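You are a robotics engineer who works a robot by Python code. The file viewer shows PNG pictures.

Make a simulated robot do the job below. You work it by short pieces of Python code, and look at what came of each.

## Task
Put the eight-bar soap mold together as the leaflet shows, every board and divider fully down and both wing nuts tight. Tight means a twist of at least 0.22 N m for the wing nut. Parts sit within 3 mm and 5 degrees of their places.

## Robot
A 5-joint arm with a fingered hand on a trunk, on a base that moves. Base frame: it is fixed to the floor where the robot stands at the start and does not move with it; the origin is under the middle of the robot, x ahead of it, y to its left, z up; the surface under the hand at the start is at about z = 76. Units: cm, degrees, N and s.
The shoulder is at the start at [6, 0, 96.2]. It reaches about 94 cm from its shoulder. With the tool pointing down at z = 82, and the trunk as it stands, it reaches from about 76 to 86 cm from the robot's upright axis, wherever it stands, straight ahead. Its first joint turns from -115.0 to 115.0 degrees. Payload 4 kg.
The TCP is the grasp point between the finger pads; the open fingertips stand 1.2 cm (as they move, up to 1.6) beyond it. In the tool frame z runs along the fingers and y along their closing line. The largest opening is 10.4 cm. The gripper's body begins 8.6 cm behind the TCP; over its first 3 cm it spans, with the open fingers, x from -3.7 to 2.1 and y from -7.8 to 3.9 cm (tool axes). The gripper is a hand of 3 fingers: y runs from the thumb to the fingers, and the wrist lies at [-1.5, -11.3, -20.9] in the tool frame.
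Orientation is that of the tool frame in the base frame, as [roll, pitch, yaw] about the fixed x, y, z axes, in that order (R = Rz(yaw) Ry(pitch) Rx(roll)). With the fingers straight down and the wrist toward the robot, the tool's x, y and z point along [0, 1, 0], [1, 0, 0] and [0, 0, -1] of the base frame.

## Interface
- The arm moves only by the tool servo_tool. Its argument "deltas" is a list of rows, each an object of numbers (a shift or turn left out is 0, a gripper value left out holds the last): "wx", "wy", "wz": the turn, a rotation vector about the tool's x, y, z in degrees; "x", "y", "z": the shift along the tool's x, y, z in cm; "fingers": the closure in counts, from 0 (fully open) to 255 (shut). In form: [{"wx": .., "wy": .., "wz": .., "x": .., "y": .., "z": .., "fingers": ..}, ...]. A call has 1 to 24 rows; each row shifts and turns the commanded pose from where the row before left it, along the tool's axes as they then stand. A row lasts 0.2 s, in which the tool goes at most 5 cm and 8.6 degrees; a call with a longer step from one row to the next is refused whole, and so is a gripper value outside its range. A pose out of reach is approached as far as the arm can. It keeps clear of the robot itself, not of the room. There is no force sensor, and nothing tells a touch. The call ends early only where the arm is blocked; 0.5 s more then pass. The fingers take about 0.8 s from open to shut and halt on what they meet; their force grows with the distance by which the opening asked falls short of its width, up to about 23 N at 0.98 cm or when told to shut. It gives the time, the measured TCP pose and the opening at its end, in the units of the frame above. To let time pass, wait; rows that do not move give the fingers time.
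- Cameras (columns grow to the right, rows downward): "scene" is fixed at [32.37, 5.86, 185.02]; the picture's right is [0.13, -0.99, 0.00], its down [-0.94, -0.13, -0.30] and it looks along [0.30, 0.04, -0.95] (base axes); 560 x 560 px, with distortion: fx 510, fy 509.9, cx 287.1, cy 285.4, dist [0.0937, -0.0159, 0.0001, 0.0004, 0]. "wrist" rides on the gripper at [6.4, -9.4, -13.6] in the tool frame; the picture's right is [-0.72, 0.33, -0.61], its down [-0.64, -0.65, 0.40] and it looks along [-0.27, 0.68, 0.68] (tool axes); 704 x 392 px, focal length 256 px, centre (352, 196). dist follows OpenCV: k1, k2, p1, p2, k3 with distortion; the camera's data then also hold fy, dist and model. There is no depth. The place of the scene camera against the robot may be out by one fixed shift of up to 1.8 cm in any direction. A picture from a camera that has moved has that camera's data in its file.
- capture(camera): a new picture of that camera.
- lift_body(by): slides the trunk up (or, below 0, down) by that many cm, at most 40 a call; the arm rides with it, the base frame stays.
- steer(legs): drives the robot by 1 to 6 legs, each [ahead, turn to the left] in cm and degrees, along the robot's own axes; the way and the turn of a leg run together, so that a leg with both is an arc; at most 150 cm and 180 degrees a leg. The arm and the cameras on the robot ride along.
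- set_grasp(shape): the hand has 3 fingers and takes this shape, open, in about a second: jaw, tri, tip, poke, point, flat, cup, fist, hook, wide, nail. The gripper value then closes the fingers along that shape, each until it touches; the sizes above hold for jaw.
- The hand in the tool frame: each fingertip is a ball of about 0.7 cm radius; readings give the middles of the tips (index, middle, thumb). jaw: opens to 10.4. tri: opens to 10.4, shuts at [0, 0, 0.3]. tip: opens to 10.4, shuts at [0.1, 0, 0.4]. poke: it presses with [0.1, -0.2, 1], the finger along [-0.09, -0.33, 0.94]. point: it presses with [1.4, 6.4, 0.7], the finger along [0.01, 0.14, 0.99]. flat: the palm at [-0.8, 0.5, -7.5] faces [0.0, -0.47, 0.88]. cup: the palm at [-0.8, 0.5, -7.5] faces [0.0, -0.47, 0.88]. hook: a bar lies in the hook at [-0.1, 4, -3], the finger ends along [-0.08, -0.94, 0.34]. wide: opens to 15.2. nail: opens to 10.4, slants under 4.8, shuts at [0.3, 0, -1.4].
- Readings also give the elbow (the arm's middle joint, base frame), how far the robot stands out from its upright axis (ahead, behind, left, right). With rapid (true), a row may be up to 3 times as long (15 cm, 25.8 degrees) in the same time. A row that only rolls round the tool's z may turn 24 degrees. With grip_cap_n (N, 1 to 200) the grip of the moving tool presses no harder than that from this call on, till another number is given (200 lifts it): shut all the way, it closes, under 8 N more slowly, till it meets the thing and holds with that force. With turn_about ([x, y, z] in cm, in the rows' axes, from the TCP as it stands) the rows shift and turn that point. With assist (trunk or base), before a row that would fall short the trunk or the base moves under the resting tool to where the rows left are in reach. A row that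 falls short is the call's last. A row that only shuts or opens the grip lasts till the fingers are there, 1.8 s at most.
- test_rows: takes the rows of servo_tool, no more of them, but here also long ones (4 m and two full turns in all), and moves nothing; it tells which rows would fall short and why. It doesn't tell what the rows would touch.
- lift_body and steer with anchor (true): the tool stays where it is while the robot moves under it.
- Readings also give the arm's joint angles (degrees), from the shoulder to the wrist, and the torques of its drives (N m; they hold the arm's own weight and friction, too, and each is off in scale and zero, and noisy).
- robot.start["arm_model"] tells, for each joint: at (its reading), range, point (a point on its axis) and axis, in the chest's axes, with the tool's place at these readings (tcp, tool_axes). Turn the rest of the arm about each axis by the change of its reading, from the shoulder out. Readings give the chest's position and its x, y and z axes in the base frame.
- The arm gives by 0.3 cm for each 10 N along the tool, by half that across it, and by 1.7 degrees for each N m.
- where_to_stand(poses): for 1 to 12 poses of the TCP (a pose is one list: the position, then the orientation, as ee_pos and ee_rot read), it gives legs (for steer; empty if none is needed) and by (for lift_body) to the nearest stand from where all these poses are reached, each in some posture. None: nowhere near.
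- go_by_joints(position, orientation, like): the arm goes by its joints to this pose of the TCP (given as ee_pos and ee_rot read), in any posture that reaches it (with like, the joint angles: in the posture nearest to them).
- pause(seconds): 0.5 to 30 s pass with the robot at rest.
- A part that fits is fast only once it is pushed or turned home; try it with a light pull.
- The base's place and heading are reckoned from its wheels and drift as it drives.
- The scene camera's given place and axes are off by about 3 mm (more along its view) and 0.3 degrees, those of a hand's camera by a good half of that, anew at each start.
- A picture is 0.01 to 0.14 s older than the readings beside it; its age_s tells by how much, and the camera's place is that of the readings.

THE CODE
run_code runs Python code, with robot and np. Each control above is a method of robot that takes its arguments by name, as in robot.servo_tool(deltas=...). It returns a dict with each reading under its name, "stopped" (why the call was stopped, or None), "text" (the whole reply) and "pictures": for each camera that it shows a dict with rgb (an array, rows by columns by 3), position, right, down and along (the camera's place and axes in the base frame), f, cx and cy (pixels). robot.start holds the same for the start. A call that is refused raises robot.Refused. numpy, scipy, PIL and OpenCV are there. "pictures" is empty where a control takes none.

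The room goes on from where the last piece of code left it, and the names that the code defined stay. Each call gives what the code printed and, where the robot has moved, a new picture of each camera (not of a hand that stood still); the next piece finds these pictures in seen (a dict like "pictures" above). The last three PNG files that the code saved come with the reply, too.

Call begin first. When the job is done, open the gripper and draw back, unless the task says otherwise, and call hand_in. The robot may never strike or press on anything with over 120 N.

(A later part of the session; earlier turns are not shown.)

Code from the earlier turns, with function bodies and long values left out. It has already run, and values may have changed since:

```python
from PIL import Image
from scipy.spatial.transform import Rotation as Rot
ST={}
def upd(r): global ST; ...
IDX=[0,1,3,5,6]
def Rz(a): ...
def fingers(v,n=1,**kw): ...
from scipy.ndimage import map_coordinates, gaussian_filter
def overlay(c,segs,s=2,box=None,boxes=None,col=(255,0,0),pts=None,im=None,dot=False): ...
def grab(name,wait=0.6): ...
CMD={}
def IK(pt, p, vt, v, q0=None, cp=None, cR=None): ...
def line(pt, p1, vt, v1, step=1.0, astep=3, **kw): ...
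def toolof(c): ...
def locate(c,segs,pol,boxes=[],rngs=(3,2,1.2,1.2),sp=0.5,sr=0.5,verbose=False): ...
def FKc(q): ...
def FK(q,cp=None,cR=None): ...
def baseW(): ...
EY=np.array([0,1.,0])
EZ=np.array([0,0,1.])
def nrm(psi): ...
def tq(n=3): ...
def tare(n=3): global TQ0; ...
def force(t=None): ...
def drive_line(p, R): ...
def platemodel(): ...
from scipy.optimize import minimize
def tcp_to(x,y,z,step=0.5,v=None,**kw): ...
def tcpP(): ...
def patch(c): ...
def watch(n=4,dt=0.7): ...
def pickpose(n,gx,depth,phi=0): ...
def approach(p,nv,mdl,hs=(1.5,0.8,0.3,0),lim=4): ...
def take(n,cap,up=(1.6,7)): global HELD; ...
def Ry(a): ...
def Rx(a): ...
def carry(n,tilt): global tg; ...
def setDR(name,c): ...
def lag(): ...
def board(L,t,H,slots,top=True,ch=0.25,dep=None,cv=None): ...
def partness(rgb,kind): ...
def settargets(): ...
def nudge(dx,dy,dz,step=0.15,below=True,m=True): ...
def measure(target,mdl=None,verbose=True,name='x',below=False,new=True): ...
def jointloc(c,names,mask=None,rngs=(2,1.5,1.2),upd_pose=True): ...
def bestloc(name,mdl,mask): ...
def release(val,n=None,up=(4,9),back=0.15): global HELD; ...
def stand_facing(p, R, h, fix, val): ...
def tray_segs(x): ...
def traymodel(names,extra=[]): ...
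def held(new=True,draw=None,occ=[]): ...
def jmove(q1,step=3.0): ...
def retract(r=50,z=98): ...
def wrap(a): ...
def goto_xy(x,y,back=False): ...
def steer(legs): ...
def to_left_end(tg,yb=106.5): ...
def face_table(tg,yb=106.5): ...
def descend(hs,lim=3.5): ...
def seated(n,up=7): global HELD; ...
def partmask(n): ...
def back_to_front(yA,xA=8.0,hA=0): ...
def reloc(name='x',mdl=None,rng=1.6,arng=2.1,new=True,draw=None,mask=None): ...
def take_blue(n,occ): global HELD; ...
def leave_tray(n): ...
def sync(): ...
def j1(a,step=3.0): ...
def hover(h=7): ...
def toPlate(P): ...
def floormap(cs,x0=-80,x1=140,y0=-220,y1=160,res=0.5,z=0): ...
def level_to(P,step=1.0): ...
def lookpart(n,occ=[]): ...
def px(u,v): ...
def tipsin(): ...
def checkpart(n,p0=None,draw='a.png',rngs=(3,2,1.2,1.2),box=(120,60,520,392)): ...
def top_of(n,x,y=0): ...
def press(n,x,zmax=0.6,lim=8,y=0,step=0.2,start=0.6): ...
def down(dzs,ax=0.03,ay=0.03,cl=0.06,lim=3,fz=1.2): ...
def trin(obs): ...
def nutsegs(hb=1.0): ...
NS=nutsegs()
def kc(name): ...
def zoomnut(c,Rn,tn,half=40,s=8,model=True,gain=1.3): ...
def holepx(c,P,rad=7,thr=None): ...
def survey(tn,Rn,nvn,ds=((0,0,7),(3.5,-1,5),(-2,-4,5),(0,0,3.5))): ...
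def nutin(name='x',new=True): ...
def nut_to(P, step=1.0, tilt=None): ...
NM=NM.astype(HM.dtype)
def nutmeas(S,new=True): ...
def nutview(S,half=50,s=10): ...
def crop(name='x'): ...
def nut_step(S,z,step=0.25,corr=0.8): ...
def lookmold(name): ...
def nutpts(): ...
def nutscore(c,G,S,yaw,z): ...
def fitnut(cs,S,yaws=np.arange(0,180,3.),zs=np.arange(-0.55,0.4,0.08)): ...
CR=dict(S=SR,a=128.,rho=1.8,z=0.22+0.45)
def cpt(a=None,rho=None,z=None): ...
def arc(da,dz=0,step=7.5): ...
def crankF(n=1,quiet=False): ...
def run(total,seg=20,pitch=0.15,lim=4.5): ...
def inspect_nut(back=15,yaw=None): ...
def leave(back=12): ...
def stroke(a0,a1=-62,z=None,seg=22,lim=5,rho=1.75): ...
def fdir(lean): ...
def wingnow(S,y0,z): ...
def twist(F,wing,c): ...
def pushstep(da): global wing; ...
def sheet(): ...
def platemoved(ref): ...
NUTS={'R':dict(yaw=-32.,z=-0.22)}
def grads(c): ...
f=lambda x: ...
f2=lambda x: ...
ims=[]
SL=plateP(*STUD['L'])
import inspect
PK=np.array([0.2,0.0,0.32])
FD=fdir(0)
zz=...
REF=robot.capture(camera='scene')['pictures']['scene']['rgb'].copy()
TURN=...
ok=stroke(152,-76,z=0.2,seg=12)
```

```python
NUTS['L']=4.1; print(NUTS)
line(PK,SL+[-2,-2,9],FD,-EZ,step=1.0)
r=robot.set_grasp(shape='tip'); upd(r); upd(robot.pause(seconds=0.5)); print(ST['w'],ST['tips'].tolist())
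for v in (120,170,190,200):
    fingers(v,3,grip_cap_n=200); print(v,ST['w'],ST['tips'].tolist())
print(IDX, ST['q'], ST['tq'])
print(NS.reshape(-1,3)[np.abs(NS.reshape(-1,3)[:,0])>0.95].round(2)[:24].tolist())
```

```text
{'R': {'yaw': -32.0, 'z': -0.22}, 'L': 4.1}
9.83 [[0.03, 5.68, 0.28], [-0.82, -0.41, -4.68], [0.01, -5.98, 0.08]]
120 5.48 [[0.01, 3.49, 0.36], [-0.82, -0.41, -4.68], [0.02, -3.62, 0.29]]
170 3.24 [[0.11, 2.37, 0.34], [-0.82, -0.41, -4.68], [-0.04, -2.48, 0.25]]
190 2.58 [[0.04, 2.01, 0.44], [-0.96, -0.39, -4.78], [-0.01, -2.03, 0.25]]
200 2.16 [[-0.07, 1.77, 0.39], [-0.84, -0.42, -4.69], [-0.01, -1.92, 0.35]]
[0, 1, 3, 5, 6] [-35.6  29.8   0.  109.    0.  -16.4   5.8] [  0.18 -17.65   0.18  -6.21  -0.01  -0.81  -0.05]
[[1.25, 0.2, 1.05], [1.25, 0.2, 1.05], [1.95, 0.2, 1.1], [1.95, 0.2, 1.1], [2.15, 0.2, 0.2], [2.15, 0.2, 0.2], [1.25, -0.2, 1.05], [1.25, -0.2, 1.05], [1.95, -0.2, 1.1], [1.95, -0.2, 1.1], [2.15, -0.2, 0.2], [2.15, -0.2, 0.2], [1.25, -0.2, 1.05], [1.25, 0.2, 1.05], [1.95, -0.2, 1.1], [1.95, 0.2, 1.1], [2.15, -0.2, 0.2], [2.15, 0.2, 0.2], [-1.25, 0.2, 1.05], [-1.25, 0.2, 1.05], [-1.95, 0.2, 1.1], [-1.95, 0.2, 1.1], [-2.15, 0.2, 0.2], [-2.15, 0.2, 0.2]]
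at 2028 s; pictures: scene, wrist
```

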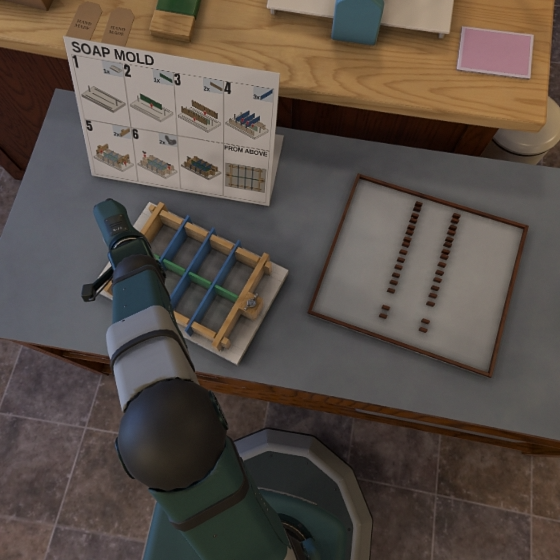

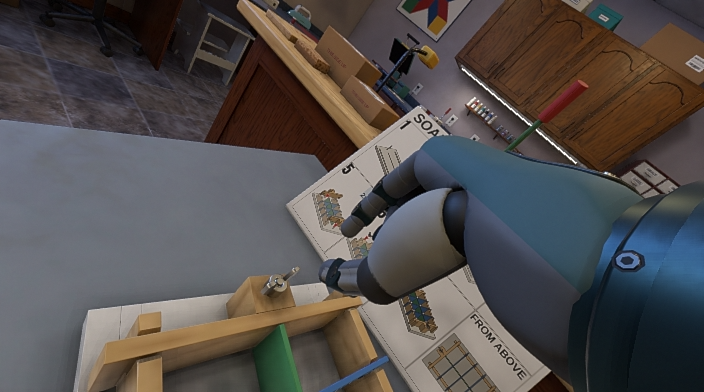

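```python
fingers(205,3,grip_cap_n=200); print(ST['w'],ST['tips'].tolist())
NP=np.array([0,-0.06,0.37])
def jac6(q,pt):
    J=[]; p0,R0=FK(q); p0=p0+R0@np.array(pt,float)
    for i in IDX:
        qq=np.array(q,float); qq[i]+=0.01; p,R=FK(qq)
        J.append(np.r_[(p+R@np.array(pt,float)-p0)/np.radians(0.01)/100,Rot.from_matrix(R@R0.T).as_rotvec()/np.radians(0.01)])
    return np.array(J)
q=CMD['q']
for psi in (50,40,32,20,10,0,-5):
    q=IK(NP,SL+[0,0,0.25],EY,nrm(psi),q); p,R=FK(q); J=jac6(q,NP)
    print(psi,round(IK.err,4),q[IDX].round(1),'tool z',R[:,2].round(2),'phi %.1f'%np.degrees(np.arcsin(R[2,0])),'cam z %.1f'%(p+R@[6.4,-9.4,-13.6])[2])
    if psi in (32,0): print(J.round(3))
```

```text
1.99 [[-0.07, 1.77, 0.39], [-0.84, -0.42, -4.69], [0.02, -1.79, 0.3]]
50 0.0 [-37.2  46.   86.3   9.5 -16.7] tool z [ 0.14 -0.11 -0.98] phi -10.2 cam z 97.6
40 0.0 [-36.5  46.3  85.6  11.1  -5. ] tool z [ 0.03 -0.04 -1.  ] phi -3.0 cam z 98.7
32 0.0 [-36.   46.1  86.1  10.7   4.4] tool z [-0.02  0.04 -1.  ] phi 2.6 cam z 99.3
[[ 0.405 -0.537 -0.     0.     0.    -1.   ]
 [-0.175 -0.125 -0.672 -0.581  0.814  0.   ]
 [-0.344 -0.245 -0.402 -0.581  0.814  0.   ]
 [-0.173 -0.123 -0.114 -0.581  0.814  0.   ]
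 [-0.01   0.038  0.011  0.491  0.35  -0.798]]
20 0.0 [-35.2  45.4  88.8   7.3  18.6] tool z [-0.07  0.19 -0.98] phi 11.5 cam z 100.0
10 0.0 [-34.7  44.6  92.6   1.5  31. ] tool z [-0.06  0.33 -0.94] phi 19.8 cam z 100.3
0 0.0 [-34.3  44.   98.   -8.4  44.2] tool z [-0.    0.51 -0.86] phi 30.4 cam z 100.3
[[ 0.405 -0.537 -0.     0.     0.    -1.   ]
 [-0.178 -0.119 -0.671 -0.557  0.831  0.   ]
 [-0.359 -0.241 -0.409 -0.557  0.831  0.   ]
 [-0.146 -0.098 -0.161 -0.557  0.831  0.   ]
 [ 0.012  0.028  0.027  0.602  0.404 -0.689]]
-5 0.0 [-34.2  44.2 101.2 -15.9  51.5] tool z [ 0.05  0.6  -0.8 ] phi 37.1 cam z 100.0
at 2029 s; pictures: scene, wrist
```

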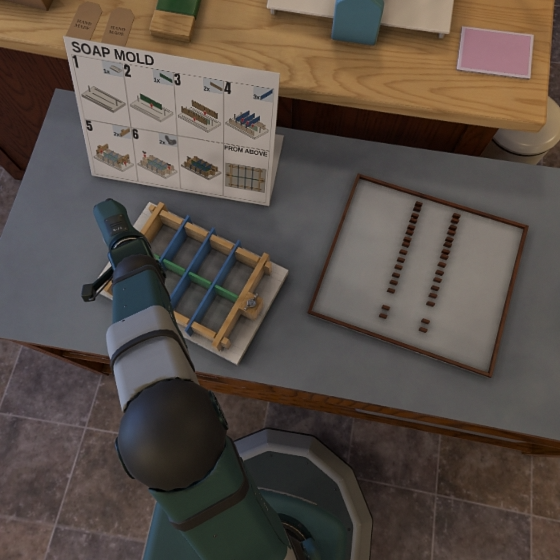

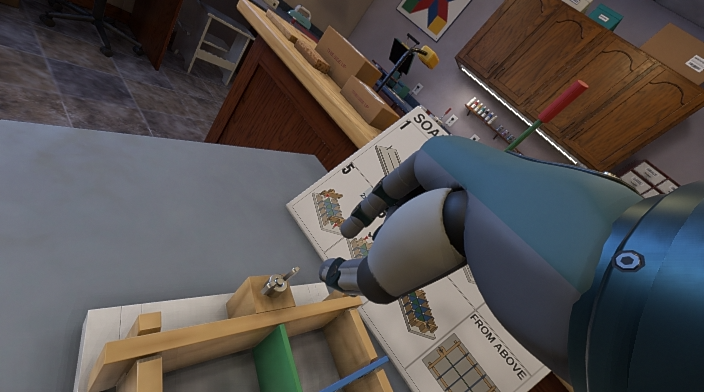

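```python
CP={}
def cto(psi,z,step=0.5,off=None):
    off=CP.get('off',np.zeros(3)) if off is None else off
    line(NP,CP['S']+off+[0,0,z],EY,nrm(psi),step=step,astep=2); CP.update(psi=psi,z=z)
def look_nb():
    # locate against the mold without changing the base estimate
    grab('x',0.5); c=kc('x'); c=locate(dict(c,mask=NM),*platemodel(),rngs=(6,4,3,2,1.2,1.2),sp=0.4,sr=0.6); c.pop('mask',None); return c
def dry(psis,z=3.0):
    B={}
    cto(psis[0]+4,z)
    for psi in psis:
        cto(psi,z); t=tq(3); c=look_nb(); p,R=toolof(c); e=p+R@NP-CP['S']-[0,0,z]; B[psi]=t
        print(psi,'tq',t[IDX].round(3),'err',e.round(2),'psi %.1f'%np.degrees(np.arctan2(R[1,1],R[0,1])),'tips',ST['tips'][[0,2]].tolist())
    return B
CP['S']=SL.copy()
cto(48,6,step=1.0); cto(48,3.0); c=lookmold('m0')
BASE=dry([45,40,35,30,25,20,15,10,5,0])
```

```text
reloc coarse [-0.05 -0.2   0.2 ] dp [ 0.107  0.    -0.048] drot [ 0.145  0.106 -0.192] n 616 med 0.183 base [9.781 5.67 ] -0.66 DRz -0.03
45 tq [  0.15  -21.183  -6.71   -0.573  -0.05 ] err [-0.04 -0.01 -0.02] psi 45.1 tips [[-0.07, 1.77, 0.39], [0.02, -1.79, 0.3]]
40 tq [  0.13  -21.33   -6.683  -0.57   -0.057] err [ 0.02 -0.   -0.06] psi 40.2 tips [[-0.07, 1.77, 0.39], [0.02, -1.79, 0.3]]
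35 tq [  0.147 -21.227  -6.717  -0.573  -0.06 ] err [0.05 0.02 0.05] psi 34.9 tips [[-0.07, 1.77, 0.39], [0.02, -1.79, 0.3]]
30 tq [  0.13  -21.27   -6.693  -0.57   -0.043] err [ 0.04  0.04 -0.04] psi 30.1 tips [[-0.07, 1.77, 0.39], [0.02, -1.79, 0.3]]
25 tq [  0.127 -21.08   -6.647  -0.59   -0.063] err [ 0.04  0.01 -0.03] psi 25.0 tips [[-0.07, 1.77, 0.39], [0.02, -1.79, 0.3]]
20 tq [  0.133 -20.897  -6.61   -0.593  -0.07 ] err [ 0.05 -0.    0.02] psi 20.0 tips [[-0.07, 1.77, 0.39], [0.02, -1.79, 0.3]]
15 tq [  0.127 -20.79   -6.537  -0.62   -0.067] err [ 0.02  0.07 -0.02] psi 15.1 tips [[-0.07, 1.77, 0.39], [0.02, -1.79, 0.3]]
10 tq [  0.153 -20.59   -6.44   -0.653  -0.073] err [ 0.    0.06 -0.  ] psi 10.0 tips [[-0.07, 1.77, 0.39], [0.02, -1.79, 0.3]]
5 tq [  0.083 -20.34   -6.367  -0.68   -0.07 ] err [-0.05  0.05 -0.03] psi 5.2 tips [[-0.07, 1.77, 0.39], [0.02, -1.79, 0.3]]
0 tq [  0.157 -20.01   -6.203  -0.72   -0.08 ] err [-0.    0.01 -0.02] psi 0.3 tips [[-0.07, 1.77, 0.39], [0.02, -1.79, 0.3]]
at 2066 s; pictures: scene, wrist
```

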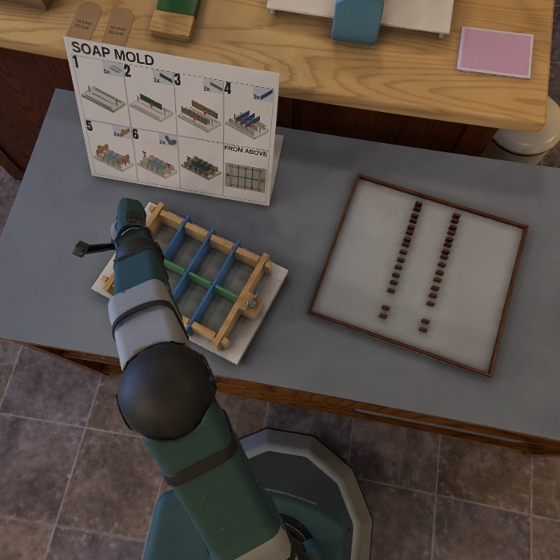

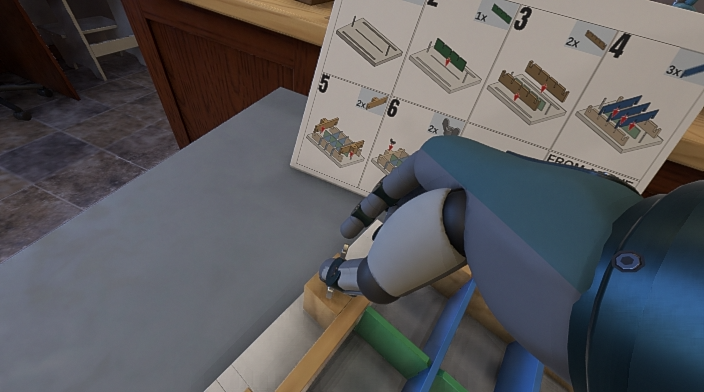

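```python
cto(52,3.0); REF=robot.capture(camera='scene')['pictures']['scene']['rgb'].copy()
cto(52,1.6); tare(1); cto(52,0.9,step=0.3); print(force(tq(1)),ST['tips'][[0,2]].tolist())
cto(52,0.25,step=0.3); print(force(tq(1)),ST['tips'][[0,2]].tolist())
wing,c=wingnow(SL,12,-0.24); p,R=toolof(c); print(wing,p+R@NP-SL)
Image.fromarray(zoomnut(c,Rz(wing),SL+[0,0,-0.24],half=50,s=8)[0]).save('a.png')
```

```text
[ 0.174  0.15  -0.324] [[-0.07, 1.77, 0.39], [0.02, -1.79, 0.3]]
[-0.289 -0.37   0.586] [[-0.07, 1.77, 0.39], [0.02, -1.79, 0.3]]
5.0 [0.059 0.004 0.303]
at 2076 s; pictures: scene, wrist, a.png
```

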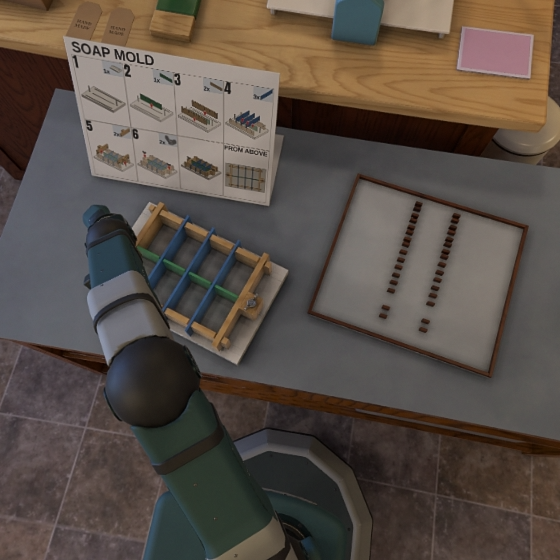

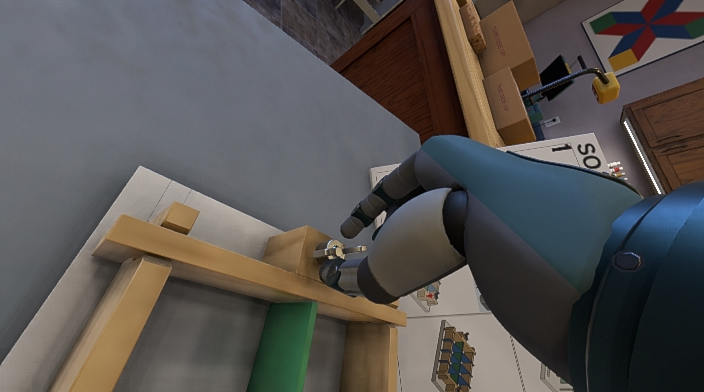

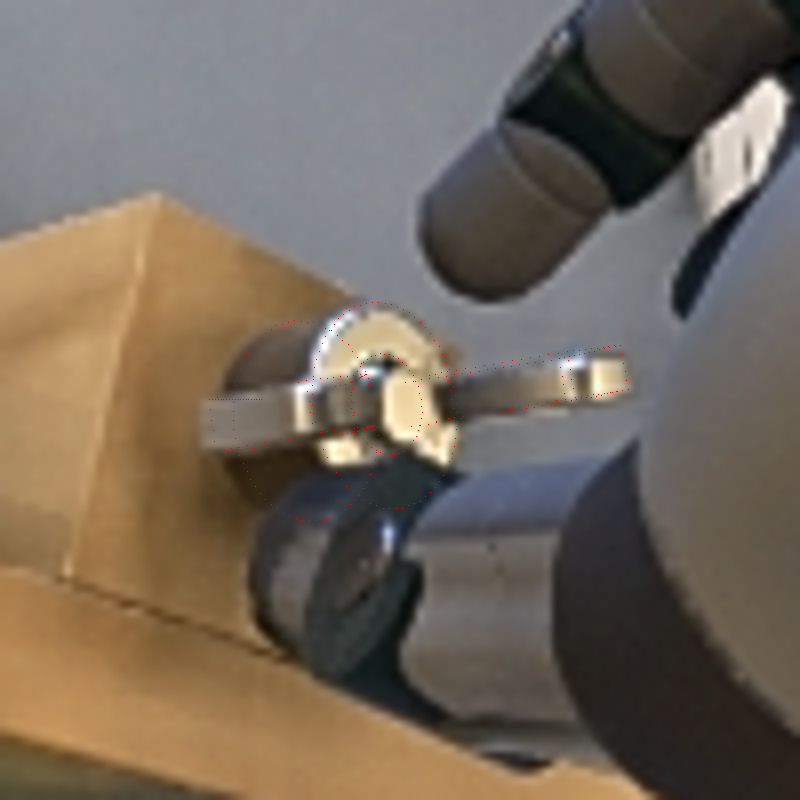

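```python
def wrench(psi,n=3):
    ks=sorted(BASE); b=np.array([np.interp(psi,ks,[BASE[k][i] for k in ks]) for i in range(7)]); d=(tq(n)-b)[IDX]
    J=jac6(CMD['q'],NP)[:,[0,1,2,5]]; w=np.array([1/0.4,1/0.6,1/0.3,1/0.1,1/0.02])
    x=-np.linalg.lstsq(J*w[:,None],d*w,rcond=None)[0]; return x[:3],x[3],d
def cstep(psi,zn=-0.24):
    global wing
    cto(psi,CP['z']); F,t,d=wrench(psi); wing,c=wingnow(CP['S'],wing,zn); p,R=toolof(c); tp=[p+R@ST['tips'][k]-CP['S'] for k in (0,2)]
    az=[np.degrees(np.arctan2(s*v[1],s*v[0])) for s,v in zip((1,-1),tp)]
    print('psi %.0f wing %.1f twist %.3f'%(psi,wing,t),'F',F.round(1),'dJ7 %.3f'%d[4],'| index az %.0f r %.2f z %.2f thumb az %.0f r %.2f z %.2f'%(az[0],np.hypot(*tp[0][:2]),tp[0][2],az[1],np.hypot(*tp[1][:2]),tp[1][2]),ST['tips'][[0,2]].tolist())
    ims.append(zoomnut(c,Rz(wing),CP['S']+[0,0,zn],half=40,s=6)[0]); CL.append((psi,wing,t)); return t,F
def sheet2(n=3):
    a=list(ims[-6:]); 
    while len(a)%n: a.append(a[0]*0)
    Image.fromarray(np.vstack([np.hstack(a[i:i+n]) for i in range(0,len(a),n)])).save('a.png')
ims=[]; CL=[]
for psi in (45,40,35,30,25):
    t,F=cstep(psi)
    if np.linalg.norm(F)>7 or t>0.25: break
sheet2()
```

```text
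psi 45 wing 4.5 twist 0.006 F [-0.1 -0.3 -0.2] dJ7 0.013 | index az 42 r 1.82 z 0.22 thumb az 46 r 1.76 z 0.33 [[-0.07, 1.77, 0.39], [-0.02, -1.81, 0.29]]
psi 40 wing 3.5 twist 0.007 F [ 0.  -0.8 -0.2] dJ7 0.037 | index az 38 r 1.82 z 0.19 thumb az 38 r 1.76 z 0.38 [[-0.07, 1.77, 0.39], [0.06, -1.81, 0.2]]
psi 35 wing 4.0 twist 0.023 F [-0.  -2.1  0.2] dJ7 0.097 | index az 32 r 1.81 z 0.20 thumb az 36 r 1.76 z 0.28 [[-0.07, 1.77, 0.39], [0.01, -1.8, 0.31]]
psi 30 wing 3.0 twist 0.055 F [ 1.2 -3.7 -0.8] dJ7 0.203 | index az 26 r 1.81 z 0.19 thumb az 35 r 1.79 z 0.35 [[-0.07, 1.77, 0.39], [-0.06, -1.82, 0.24]]
psi 25 wing -0.5 twist 0.097 F [-0.  -2.4 -0.9] dJ7 0.180 | index az 25 r 1.78 z 0.19 thumb az 32 r 1.86 z 0.26 [[0.02, 1.68, 0.39], [-0.19, -1.95, 0.31]]
at 2092 s; pictures: scene, wrist, a.png
```

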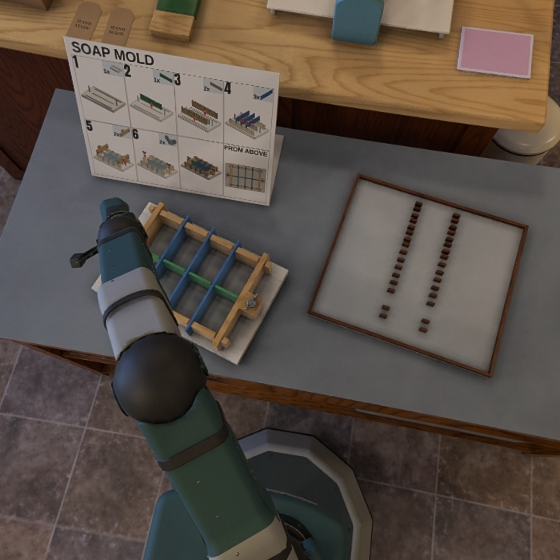

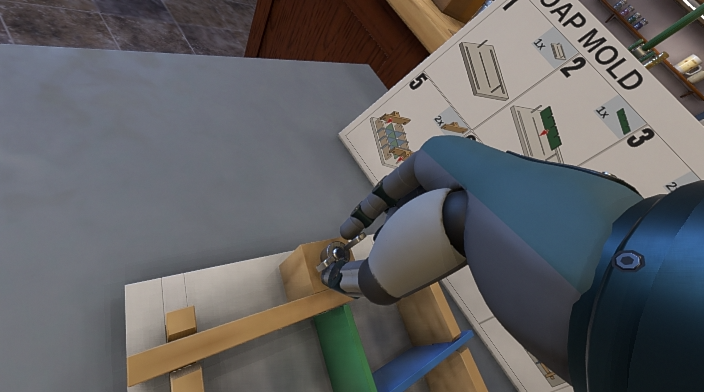

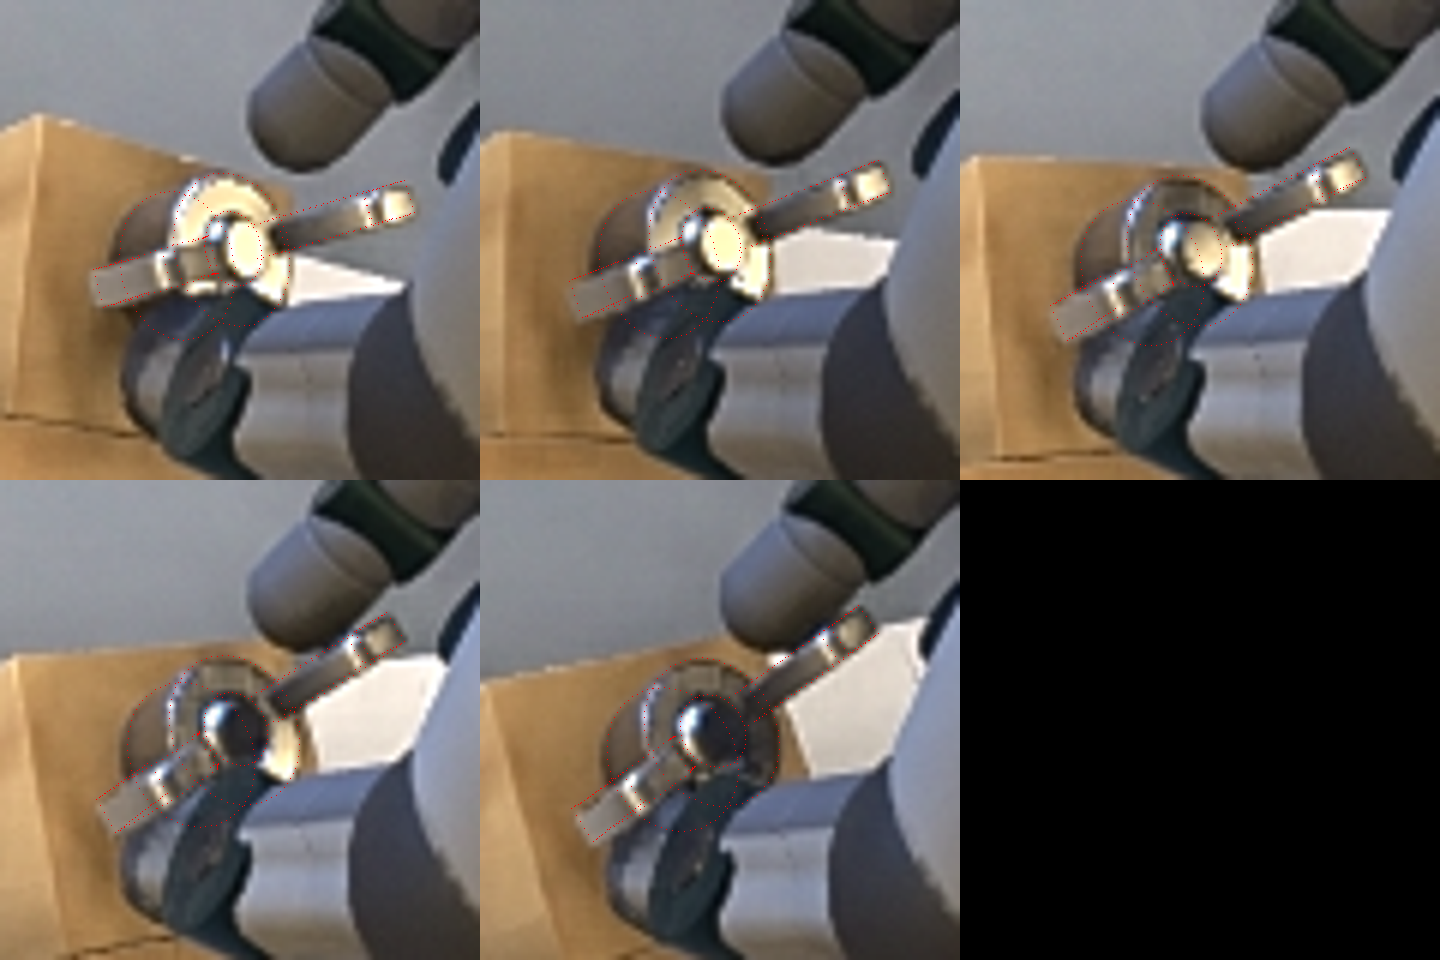

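```python
for psi in (20,15,10,5,0):
    t,F=cstep(psi)
    if np.linalg.norm(F[:2])>7 or t>0.33: break
sheet2()
```

```text
psi 20 wing -0.5 twist 0.096 F [ 0.7 -1.8 -0.2] dJ7 0.147 | index az 25 r 1.62 z 0.17 thumb az 28 r 1.88 z 0.25 [[0.12, 1.58, 0.44], [-0.26, -1.9, 0.29]]
psi 15 wing -2.5 twist 0.130 F [ 1.  -1.5 -0.4] dJ7 0.160 | index az 18 r 1.77 z 0.20 thumb az 26 r 1.93 z 0.15 [[0.04, 1.75, 0.41], [-0.4, -1.92, 0.35]]
psi 10 wing -6.0 twist 0.139 F [ 0.3 -2.3 -0.8] dJ7 0.200 | index az 12 r 1.65 z 0.24 thumb az 23 r 1.90 z 0.14 [[0.07, 1.61, 0.37], [-0.41, -1.9, 0.32]]
psi 5 wing -10.0 twist 0.180 F [ 1.  -3.6  0.7] dJ7 0.217 | index az 9 r 1.69 z 0.14 thumb az 20 r 1.89 z 0.18 [[0.05, 1.7, 0.52], [-0.47, -1.81, 0.26]]
psi 0 wing -15.0 twist 0.206 F [ 0.8 -4.4  0.7] dJ7 0.237 | index az 5 r 1.73 z 0.12 thumb az 13 r 1.85 z 0.03 [[0.05, 1.7, 0.52], [-0.47, -1.83, 0.35]]
at 2106 s; pictures: scene, wrist, a.png
```

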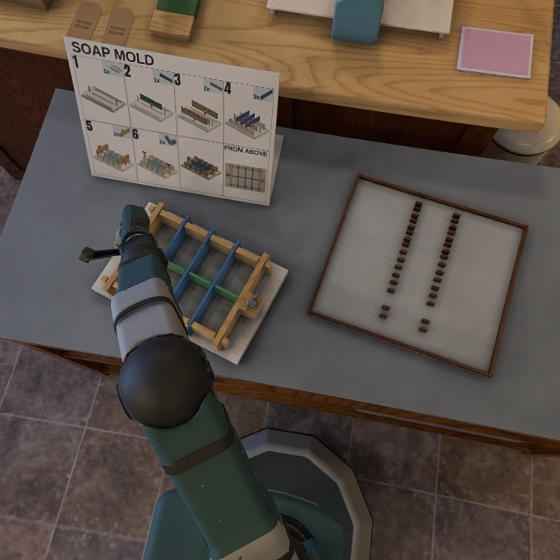

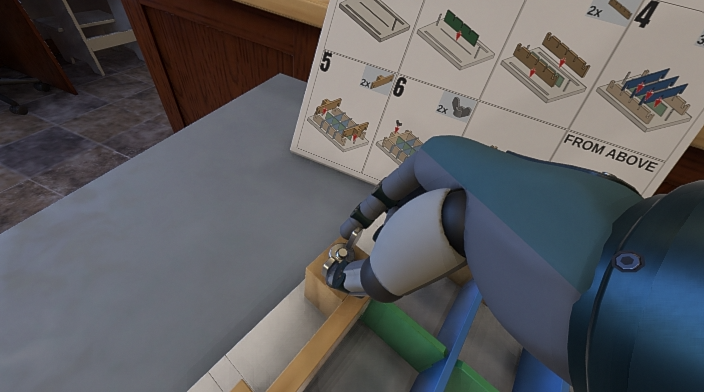

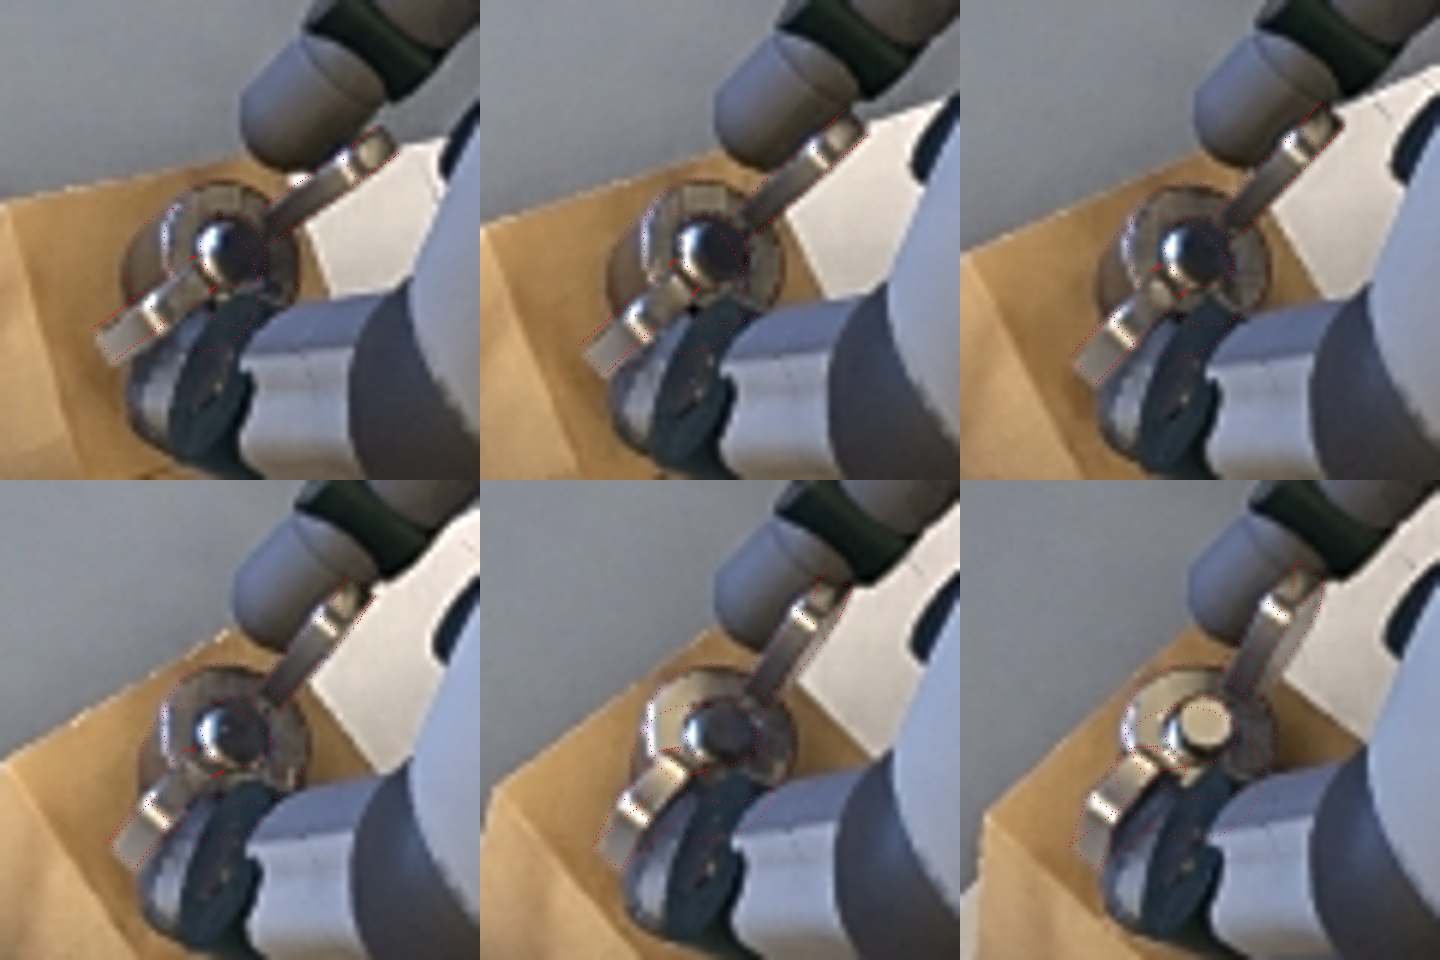

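```python
cto(12,0.25); cto(28,0.25); print(ST['tips'][[0,2]].tolist()); cto(28,3.0); cto(45,3.5); c0=lookmold('m0')
y,z,sc=fitnut([c0],SL,yaws=-15+np.arange(-15,15,3.),zs=np.arange(-0.4,0,0.08)); print(y,z,sc)
Image.fromarray(zoomnut(c0,Rz(y),SL+[0,0,z],half=40,s=10)[0]).save('a.png')
cto(52,3.0); print(platemoved(REF))
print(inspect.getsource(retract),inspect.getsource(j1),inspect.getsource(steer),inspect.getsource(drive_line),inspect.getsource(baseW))
```

```text
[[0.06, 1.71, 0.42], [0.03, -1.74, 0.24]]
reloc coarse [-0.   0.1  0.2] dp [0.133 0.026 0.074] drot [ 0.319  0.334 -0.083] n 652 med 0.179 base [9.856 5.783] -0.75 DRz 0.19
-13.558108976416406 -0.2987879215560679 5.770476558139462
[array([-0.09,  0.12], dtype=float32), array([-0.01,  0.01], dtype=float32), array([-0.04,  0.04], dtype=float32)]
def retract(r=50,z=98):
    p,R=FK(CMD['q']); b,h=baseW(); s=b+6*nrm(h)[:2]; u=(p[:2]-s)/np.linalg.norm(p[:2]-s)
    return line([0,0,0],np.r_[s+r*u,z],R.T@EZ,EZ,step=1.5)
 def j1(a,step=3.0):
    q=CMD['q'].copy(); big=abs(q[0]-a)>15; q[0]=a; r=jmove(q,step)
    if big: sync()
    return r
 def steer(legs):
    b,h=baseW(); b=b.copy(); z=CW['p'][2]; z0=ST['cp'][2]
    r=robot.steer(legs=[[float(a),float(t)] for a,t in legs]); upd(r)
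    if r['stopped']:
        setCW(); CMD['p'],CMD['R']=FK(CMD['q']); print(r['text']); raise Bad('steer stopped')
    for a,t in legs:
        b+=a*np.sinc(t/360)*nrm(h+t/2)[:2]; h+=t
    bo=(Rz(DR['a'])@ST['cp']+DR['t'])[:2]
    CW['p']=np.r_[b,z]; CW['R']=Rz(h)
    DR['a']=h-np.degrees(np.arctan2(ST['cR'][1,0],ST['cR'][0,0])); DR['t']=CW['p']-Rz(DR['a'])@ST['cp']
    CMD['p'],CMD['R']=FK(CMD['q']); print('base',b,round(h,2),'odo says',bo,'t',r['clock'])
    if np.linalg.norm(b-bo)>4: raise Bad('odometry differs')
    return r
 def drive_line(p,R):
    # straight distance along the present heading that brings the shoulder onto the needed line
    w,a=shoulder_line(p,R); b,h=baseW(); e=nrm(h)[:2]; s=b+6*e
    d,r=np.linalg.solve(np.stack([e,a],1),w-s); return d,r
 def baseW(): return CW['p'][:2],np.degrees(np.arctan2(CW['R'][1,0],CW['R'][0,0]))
at 2116 s; pictures: scene, wrist, a.png
```

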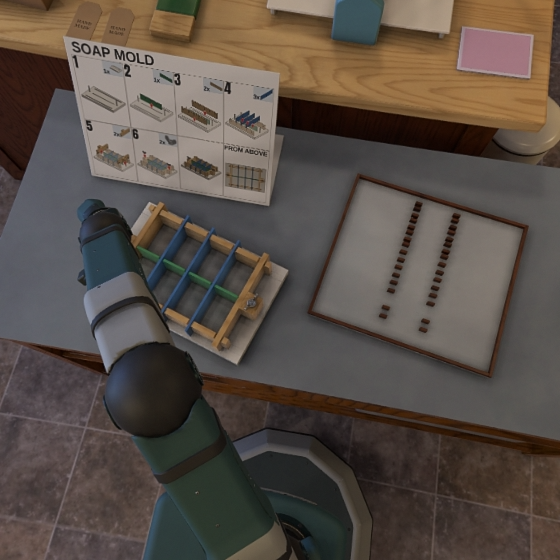

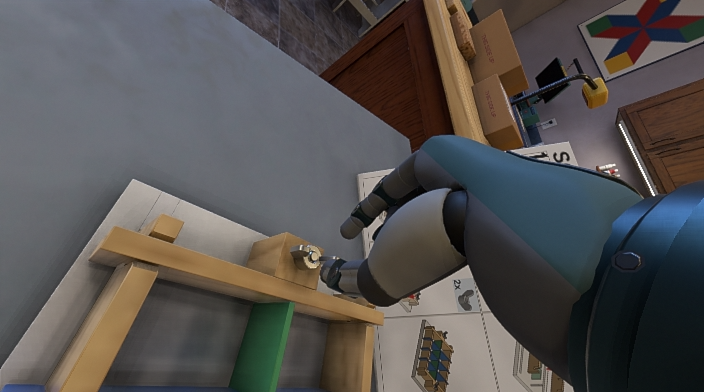

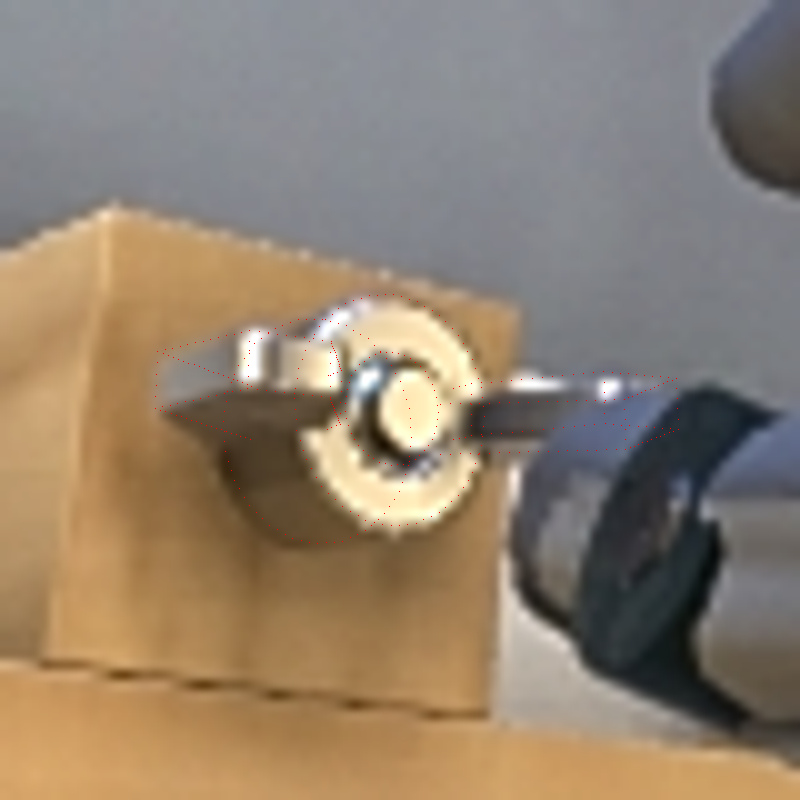

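```python
NUTS['L']={'yaw':-13.6,'z':-0.24}
cto(36,6,step=1.0); cto(36,12,step=1.5); retract()
b,h=baseW(); steer([[-(b[0]-5.0),0]]); j1(45)
b,h=baseW(); steer([[0,88-h]]); b,h=baseW(); steer([[(53-b[1])/np.sin(np.radians(h)),0]]); b,h=baseW(); steer([[0,-h]])
j1(18); print(FK(CMD['q']))
```

```text
base [5.    5.846] -0.75 odo says [5.065 5.454] t 2123.6
base [5.    5.846] 88.0 odo says [5.02  5.835] t 2136.7
base [ 6.647 53.   ] 88.0 odo says [ 6.575 52.98 ] t 2139.8
base [ 6.647 53.   ] 0.0 odo says [ 6.645 52.95 ] t 2143.8
(array([60.693, 38.923, 98.117]), array([[ 0.3  ,  0.954, -0.007],
       [ 0.954, -0.3  , -0.005],
       [-0.007, -0.005, -1.   ]]))
at 2147 s; pictures: scene, wrist
```

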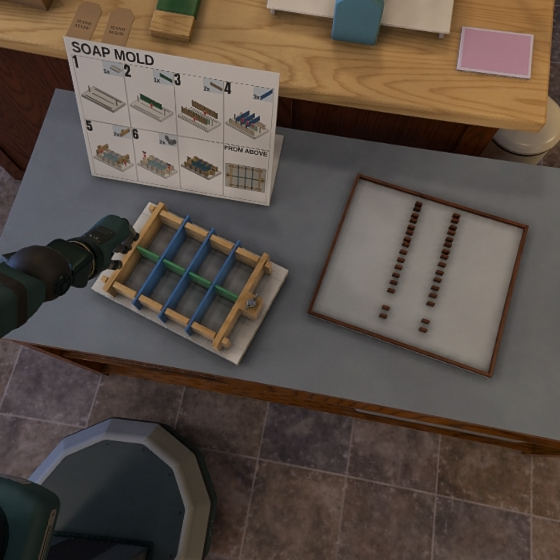

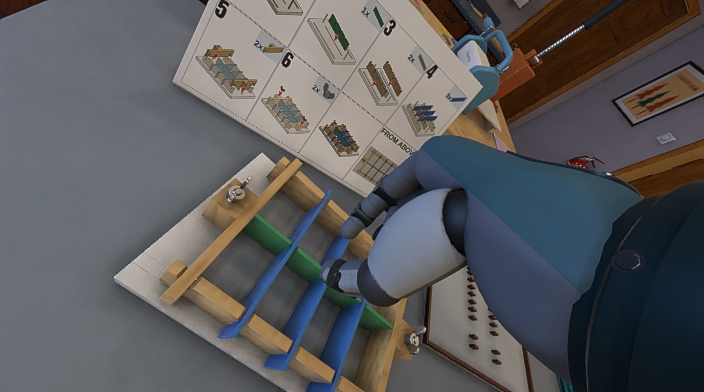

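```python
c=reloc(mdl=platemodel(),rng=2.4,arng=2.1,mask=NM); c=lookmold('m0')
CP['S']=SL.copy(); cto(-5,9,step=1.2); c=lookmold('m0'); cto(-5,4,step=1.0); c=lookmold('m0')
y,z,sc=fitnut([c],SL,yaws=-15+np.arange(-15,15,3.),zs=np.arange(-0.4,0,0.08)); print(y,z,sc)
Image.fromarray(zoomnut(c,Rz(y),SL+[0,0,z],half=40,s=10)[0]).save('a.png')
q=CMD['q']
for psi in (30,20,10,0,-10,-20,-30,-40):
    q=IK(NP,SL+[0,0,0.25],EY,nrm(psi),q); p,R=FK(q)
    print(psi,round(IK.err,4),q[IDX].round(1),'phi %.1f'%np.degrees(np.arcsin(R[2,0])),'cam z %.1f'%(p+R@[6.4,-9.4,-13.6])[2])
```

```text
reloc coarse [-0.4  -0.75 -0.7 ] dp [0.33  0.722 0.24 ] drot [ 0.231 -0.227  0.729] n 977 med 0.166 base [ 6.802 53.033] 0.73 DRz -0.03
reloc coarse [-0.2 -0.   0. ] dp [0.002 0.002 0.004] drot [ 0.225 -0.21  -0.006] n 991 med 0.173 base [ 6.806 53.041] 0.72 DRz -0.03
reloc coarse [-0.  -0.3  0.4] dp [-0.076  0.013 -0.193] drot [-0.049  0.074  0.189] n 688 med 0.214 base [ 6.707 52.848] 0.91 DRz -0.13
reloc coarse [ 0.05  0.05 -0.2 ] dp [ 0.064 -0.143 -0.007] drot [-0.18  -0.048  0.297] n 651 med 0.162 base [ 6.735 52.379] 1.21 DRz -0.16
-20.063701053732075 -0.14857286626735 3.959575484072501
30 0.0 [  6.2  32.1 117.9 -17.2 -45.8] phi -31.8 cam z 93.5
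20 0.0 [  7.   32.2 113.7  -7.9 -33. ] phi -21.4 cam z 95.7
10 0.0 [  7.9  32.6 111.2  -2.8 -21.1] phi -13.0 cam z 97.2
0 0.0 [  8.7  32.9 110.2  -0.4  -9.4] phi -5.7 cam z 98.3
-10 0.0 [  9.5  32.9 110.4  -0.2   2.1] phi 1.3 cam z 99.1
-20 0.0 [ 10.2  32.6 111.8  -2.2  13.8] phi 8.4 cam z 99.8
-30 0.0 [ 10.9  32.4 114.4  -6.6  25.8] phi 16.2 cam z 100.2
-40 0.0 [ 11.4  32.4 118.2 -14.5  38.5] phi 25.6 cam z 100.4
at 2154 s; pictures: scene, wrist, a.png
```

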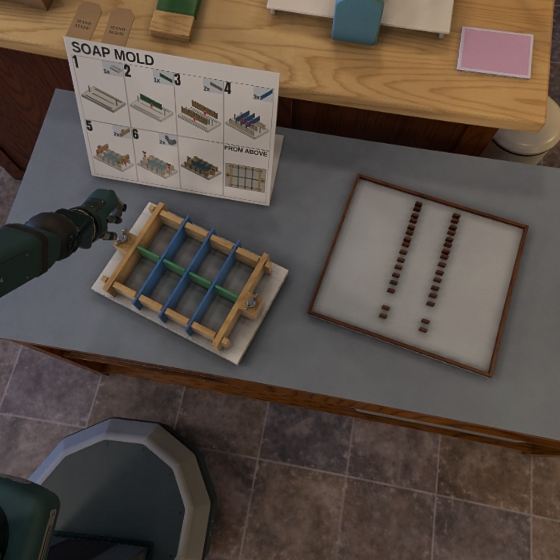

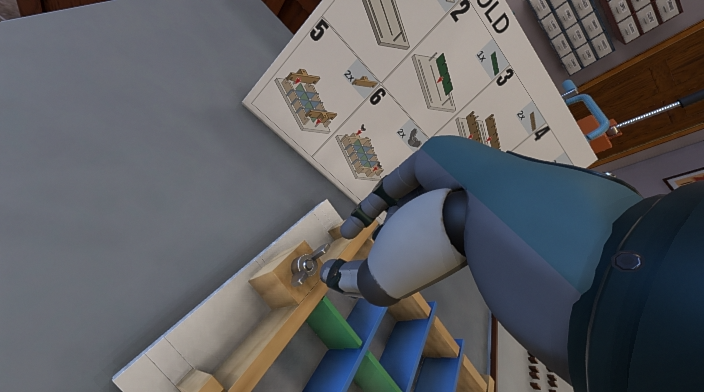

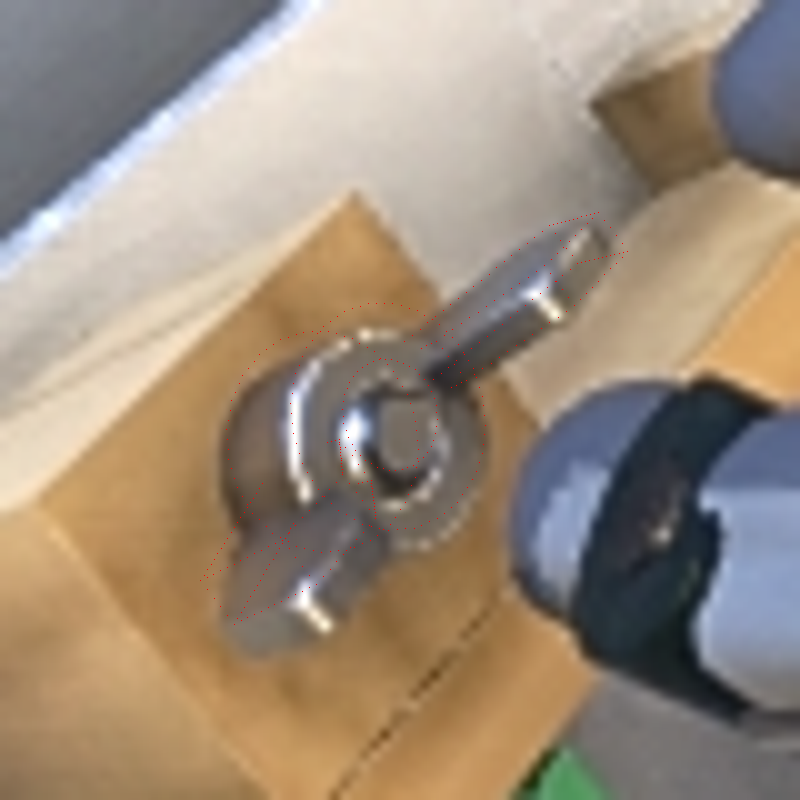

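```python
m=platemodel(); im=overlay(c,m[0],4,box=(100,180,480,392)); im.save('a.png')
```

```text
at 2154 s; pictures: a.png
```

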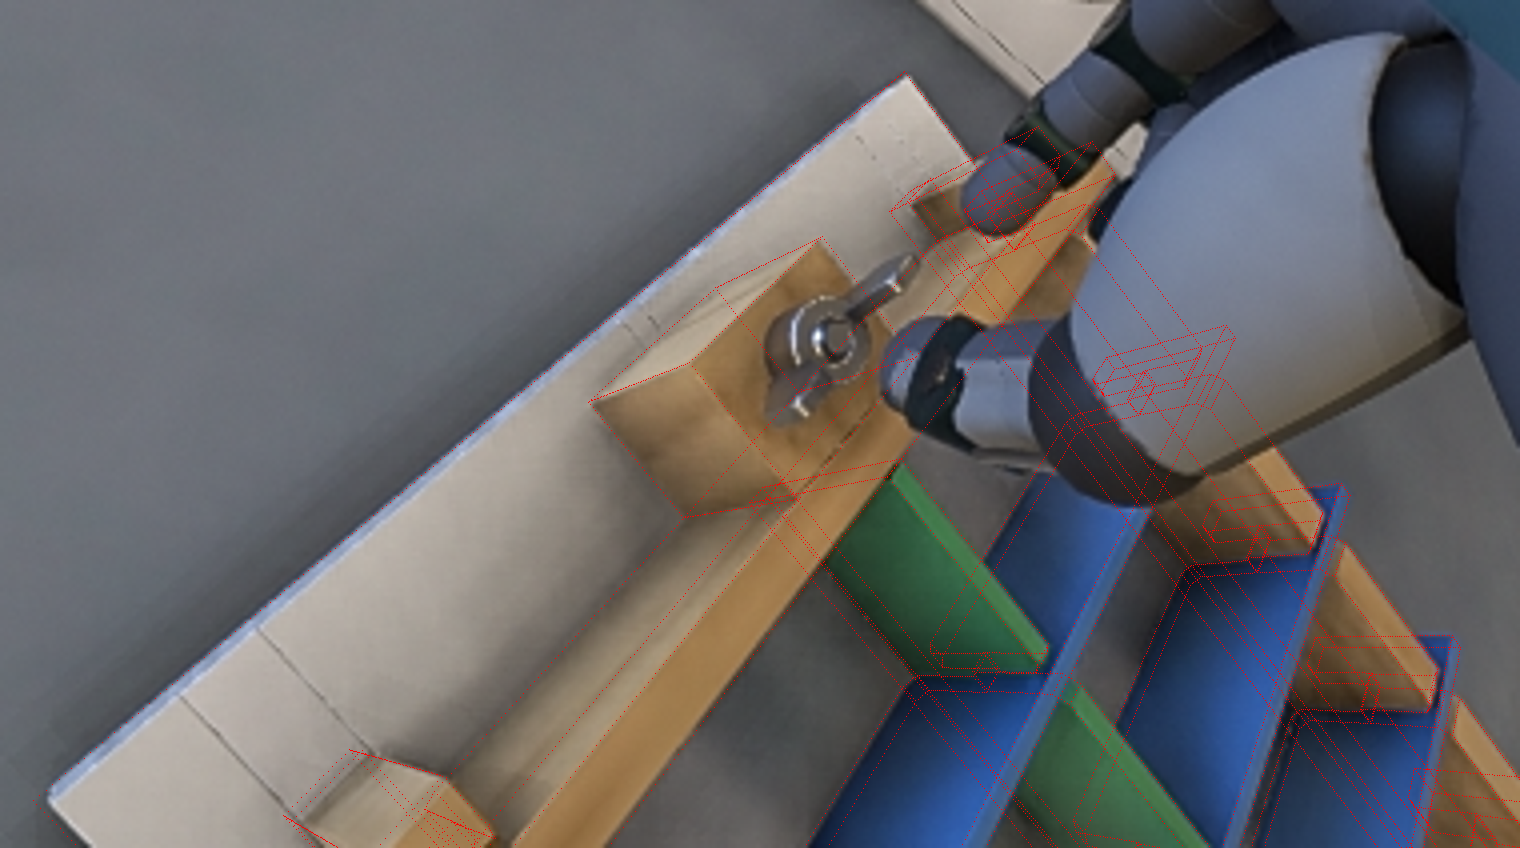

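```python
def Gof(c):
    f=c['rgb'].astype(float); return ([gaussian_filter(f[...,k],0.6,order=(0,1)) for k in range(3)],[gaussian_filter(f[...,k],0.6,order=(1,0)) for k in range(3)])
def nutxy(c,S,y0,z=-0.24,ry=12,rxy=0.3):
    G=Gof(c); sc=lambda x:-nutscore(c,G,S+[x[1],x[2],0],x[0],z); g=np.arange(-rxy,rxy+.01,0.06)
    b=np.array(min(((y,a,b) for y in y0+np.arange(-ry,ry+1,3.) for a in g for b in g),key=sc))
    r=minimize(sc,b,method='Nelder-Mead',options=dict(initial_simplex=np.array([b,b+[1.5,0,0],b+[0,.03,0],b+[0,0,.03]]),xatol=0.003,fatol=1e-4))
    return r.x[0],r.x[1:],-r.fun
def kincam():
    # wrist picture placed by the commanded arm pose alone
    grab('x',0.5); return kc('x')
ims=[]
for psi,z in ((-5,4),(10,3),(25,3),(-20,3)):
    cto(psi,z); c=kincam(); y,d,sc=nutxy(c,SL,-14); c2=look_nb(); y2,d2,sc2=nutxy(c2,SL,-14); p,R=toolof(c2)
    print(psi,'kin: yaw %.1f'%y,d.round(2),round(sc,2),'| located: yaw %.1f'%y2,d2.round(2),'tool err',(p+R@NP-SL-[0,0,z]).round(2))
    ims.append(zoomnut(c,Rz(y),SL+[d[0],d[1],-0.24],half=40,s=6)[0])
sheet2(2)
```

```text
-5 kin: yaw -14.5 [-0.18 -0.1 ] 4.42 | located: yaw -14.9 [-0.14 -0.14] tool err [ 0.04 -0.04 -0.01]
10 kin: yaw -13.8 [-0.09 -0.2 ] 4.6 | located: yaw -13.9 [-0.06 -0.19] tool err [0.03 0.02 0.09]
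25 kin: yaw -14.9 [-0.28 -0.07] 4.21 | located: yaw -13.7 [ 0.05 -0.18] tool err [ 0.01 -0.02  0.28]
-20 kin: yaw -14.2 [-0.17 -0.15] 4.35 | located: yaw -14.5 [-0.17 -0.13] tool err [-0.    0.02  0.04]
at 2167 s; pictures: scene, wrist, a.png
```

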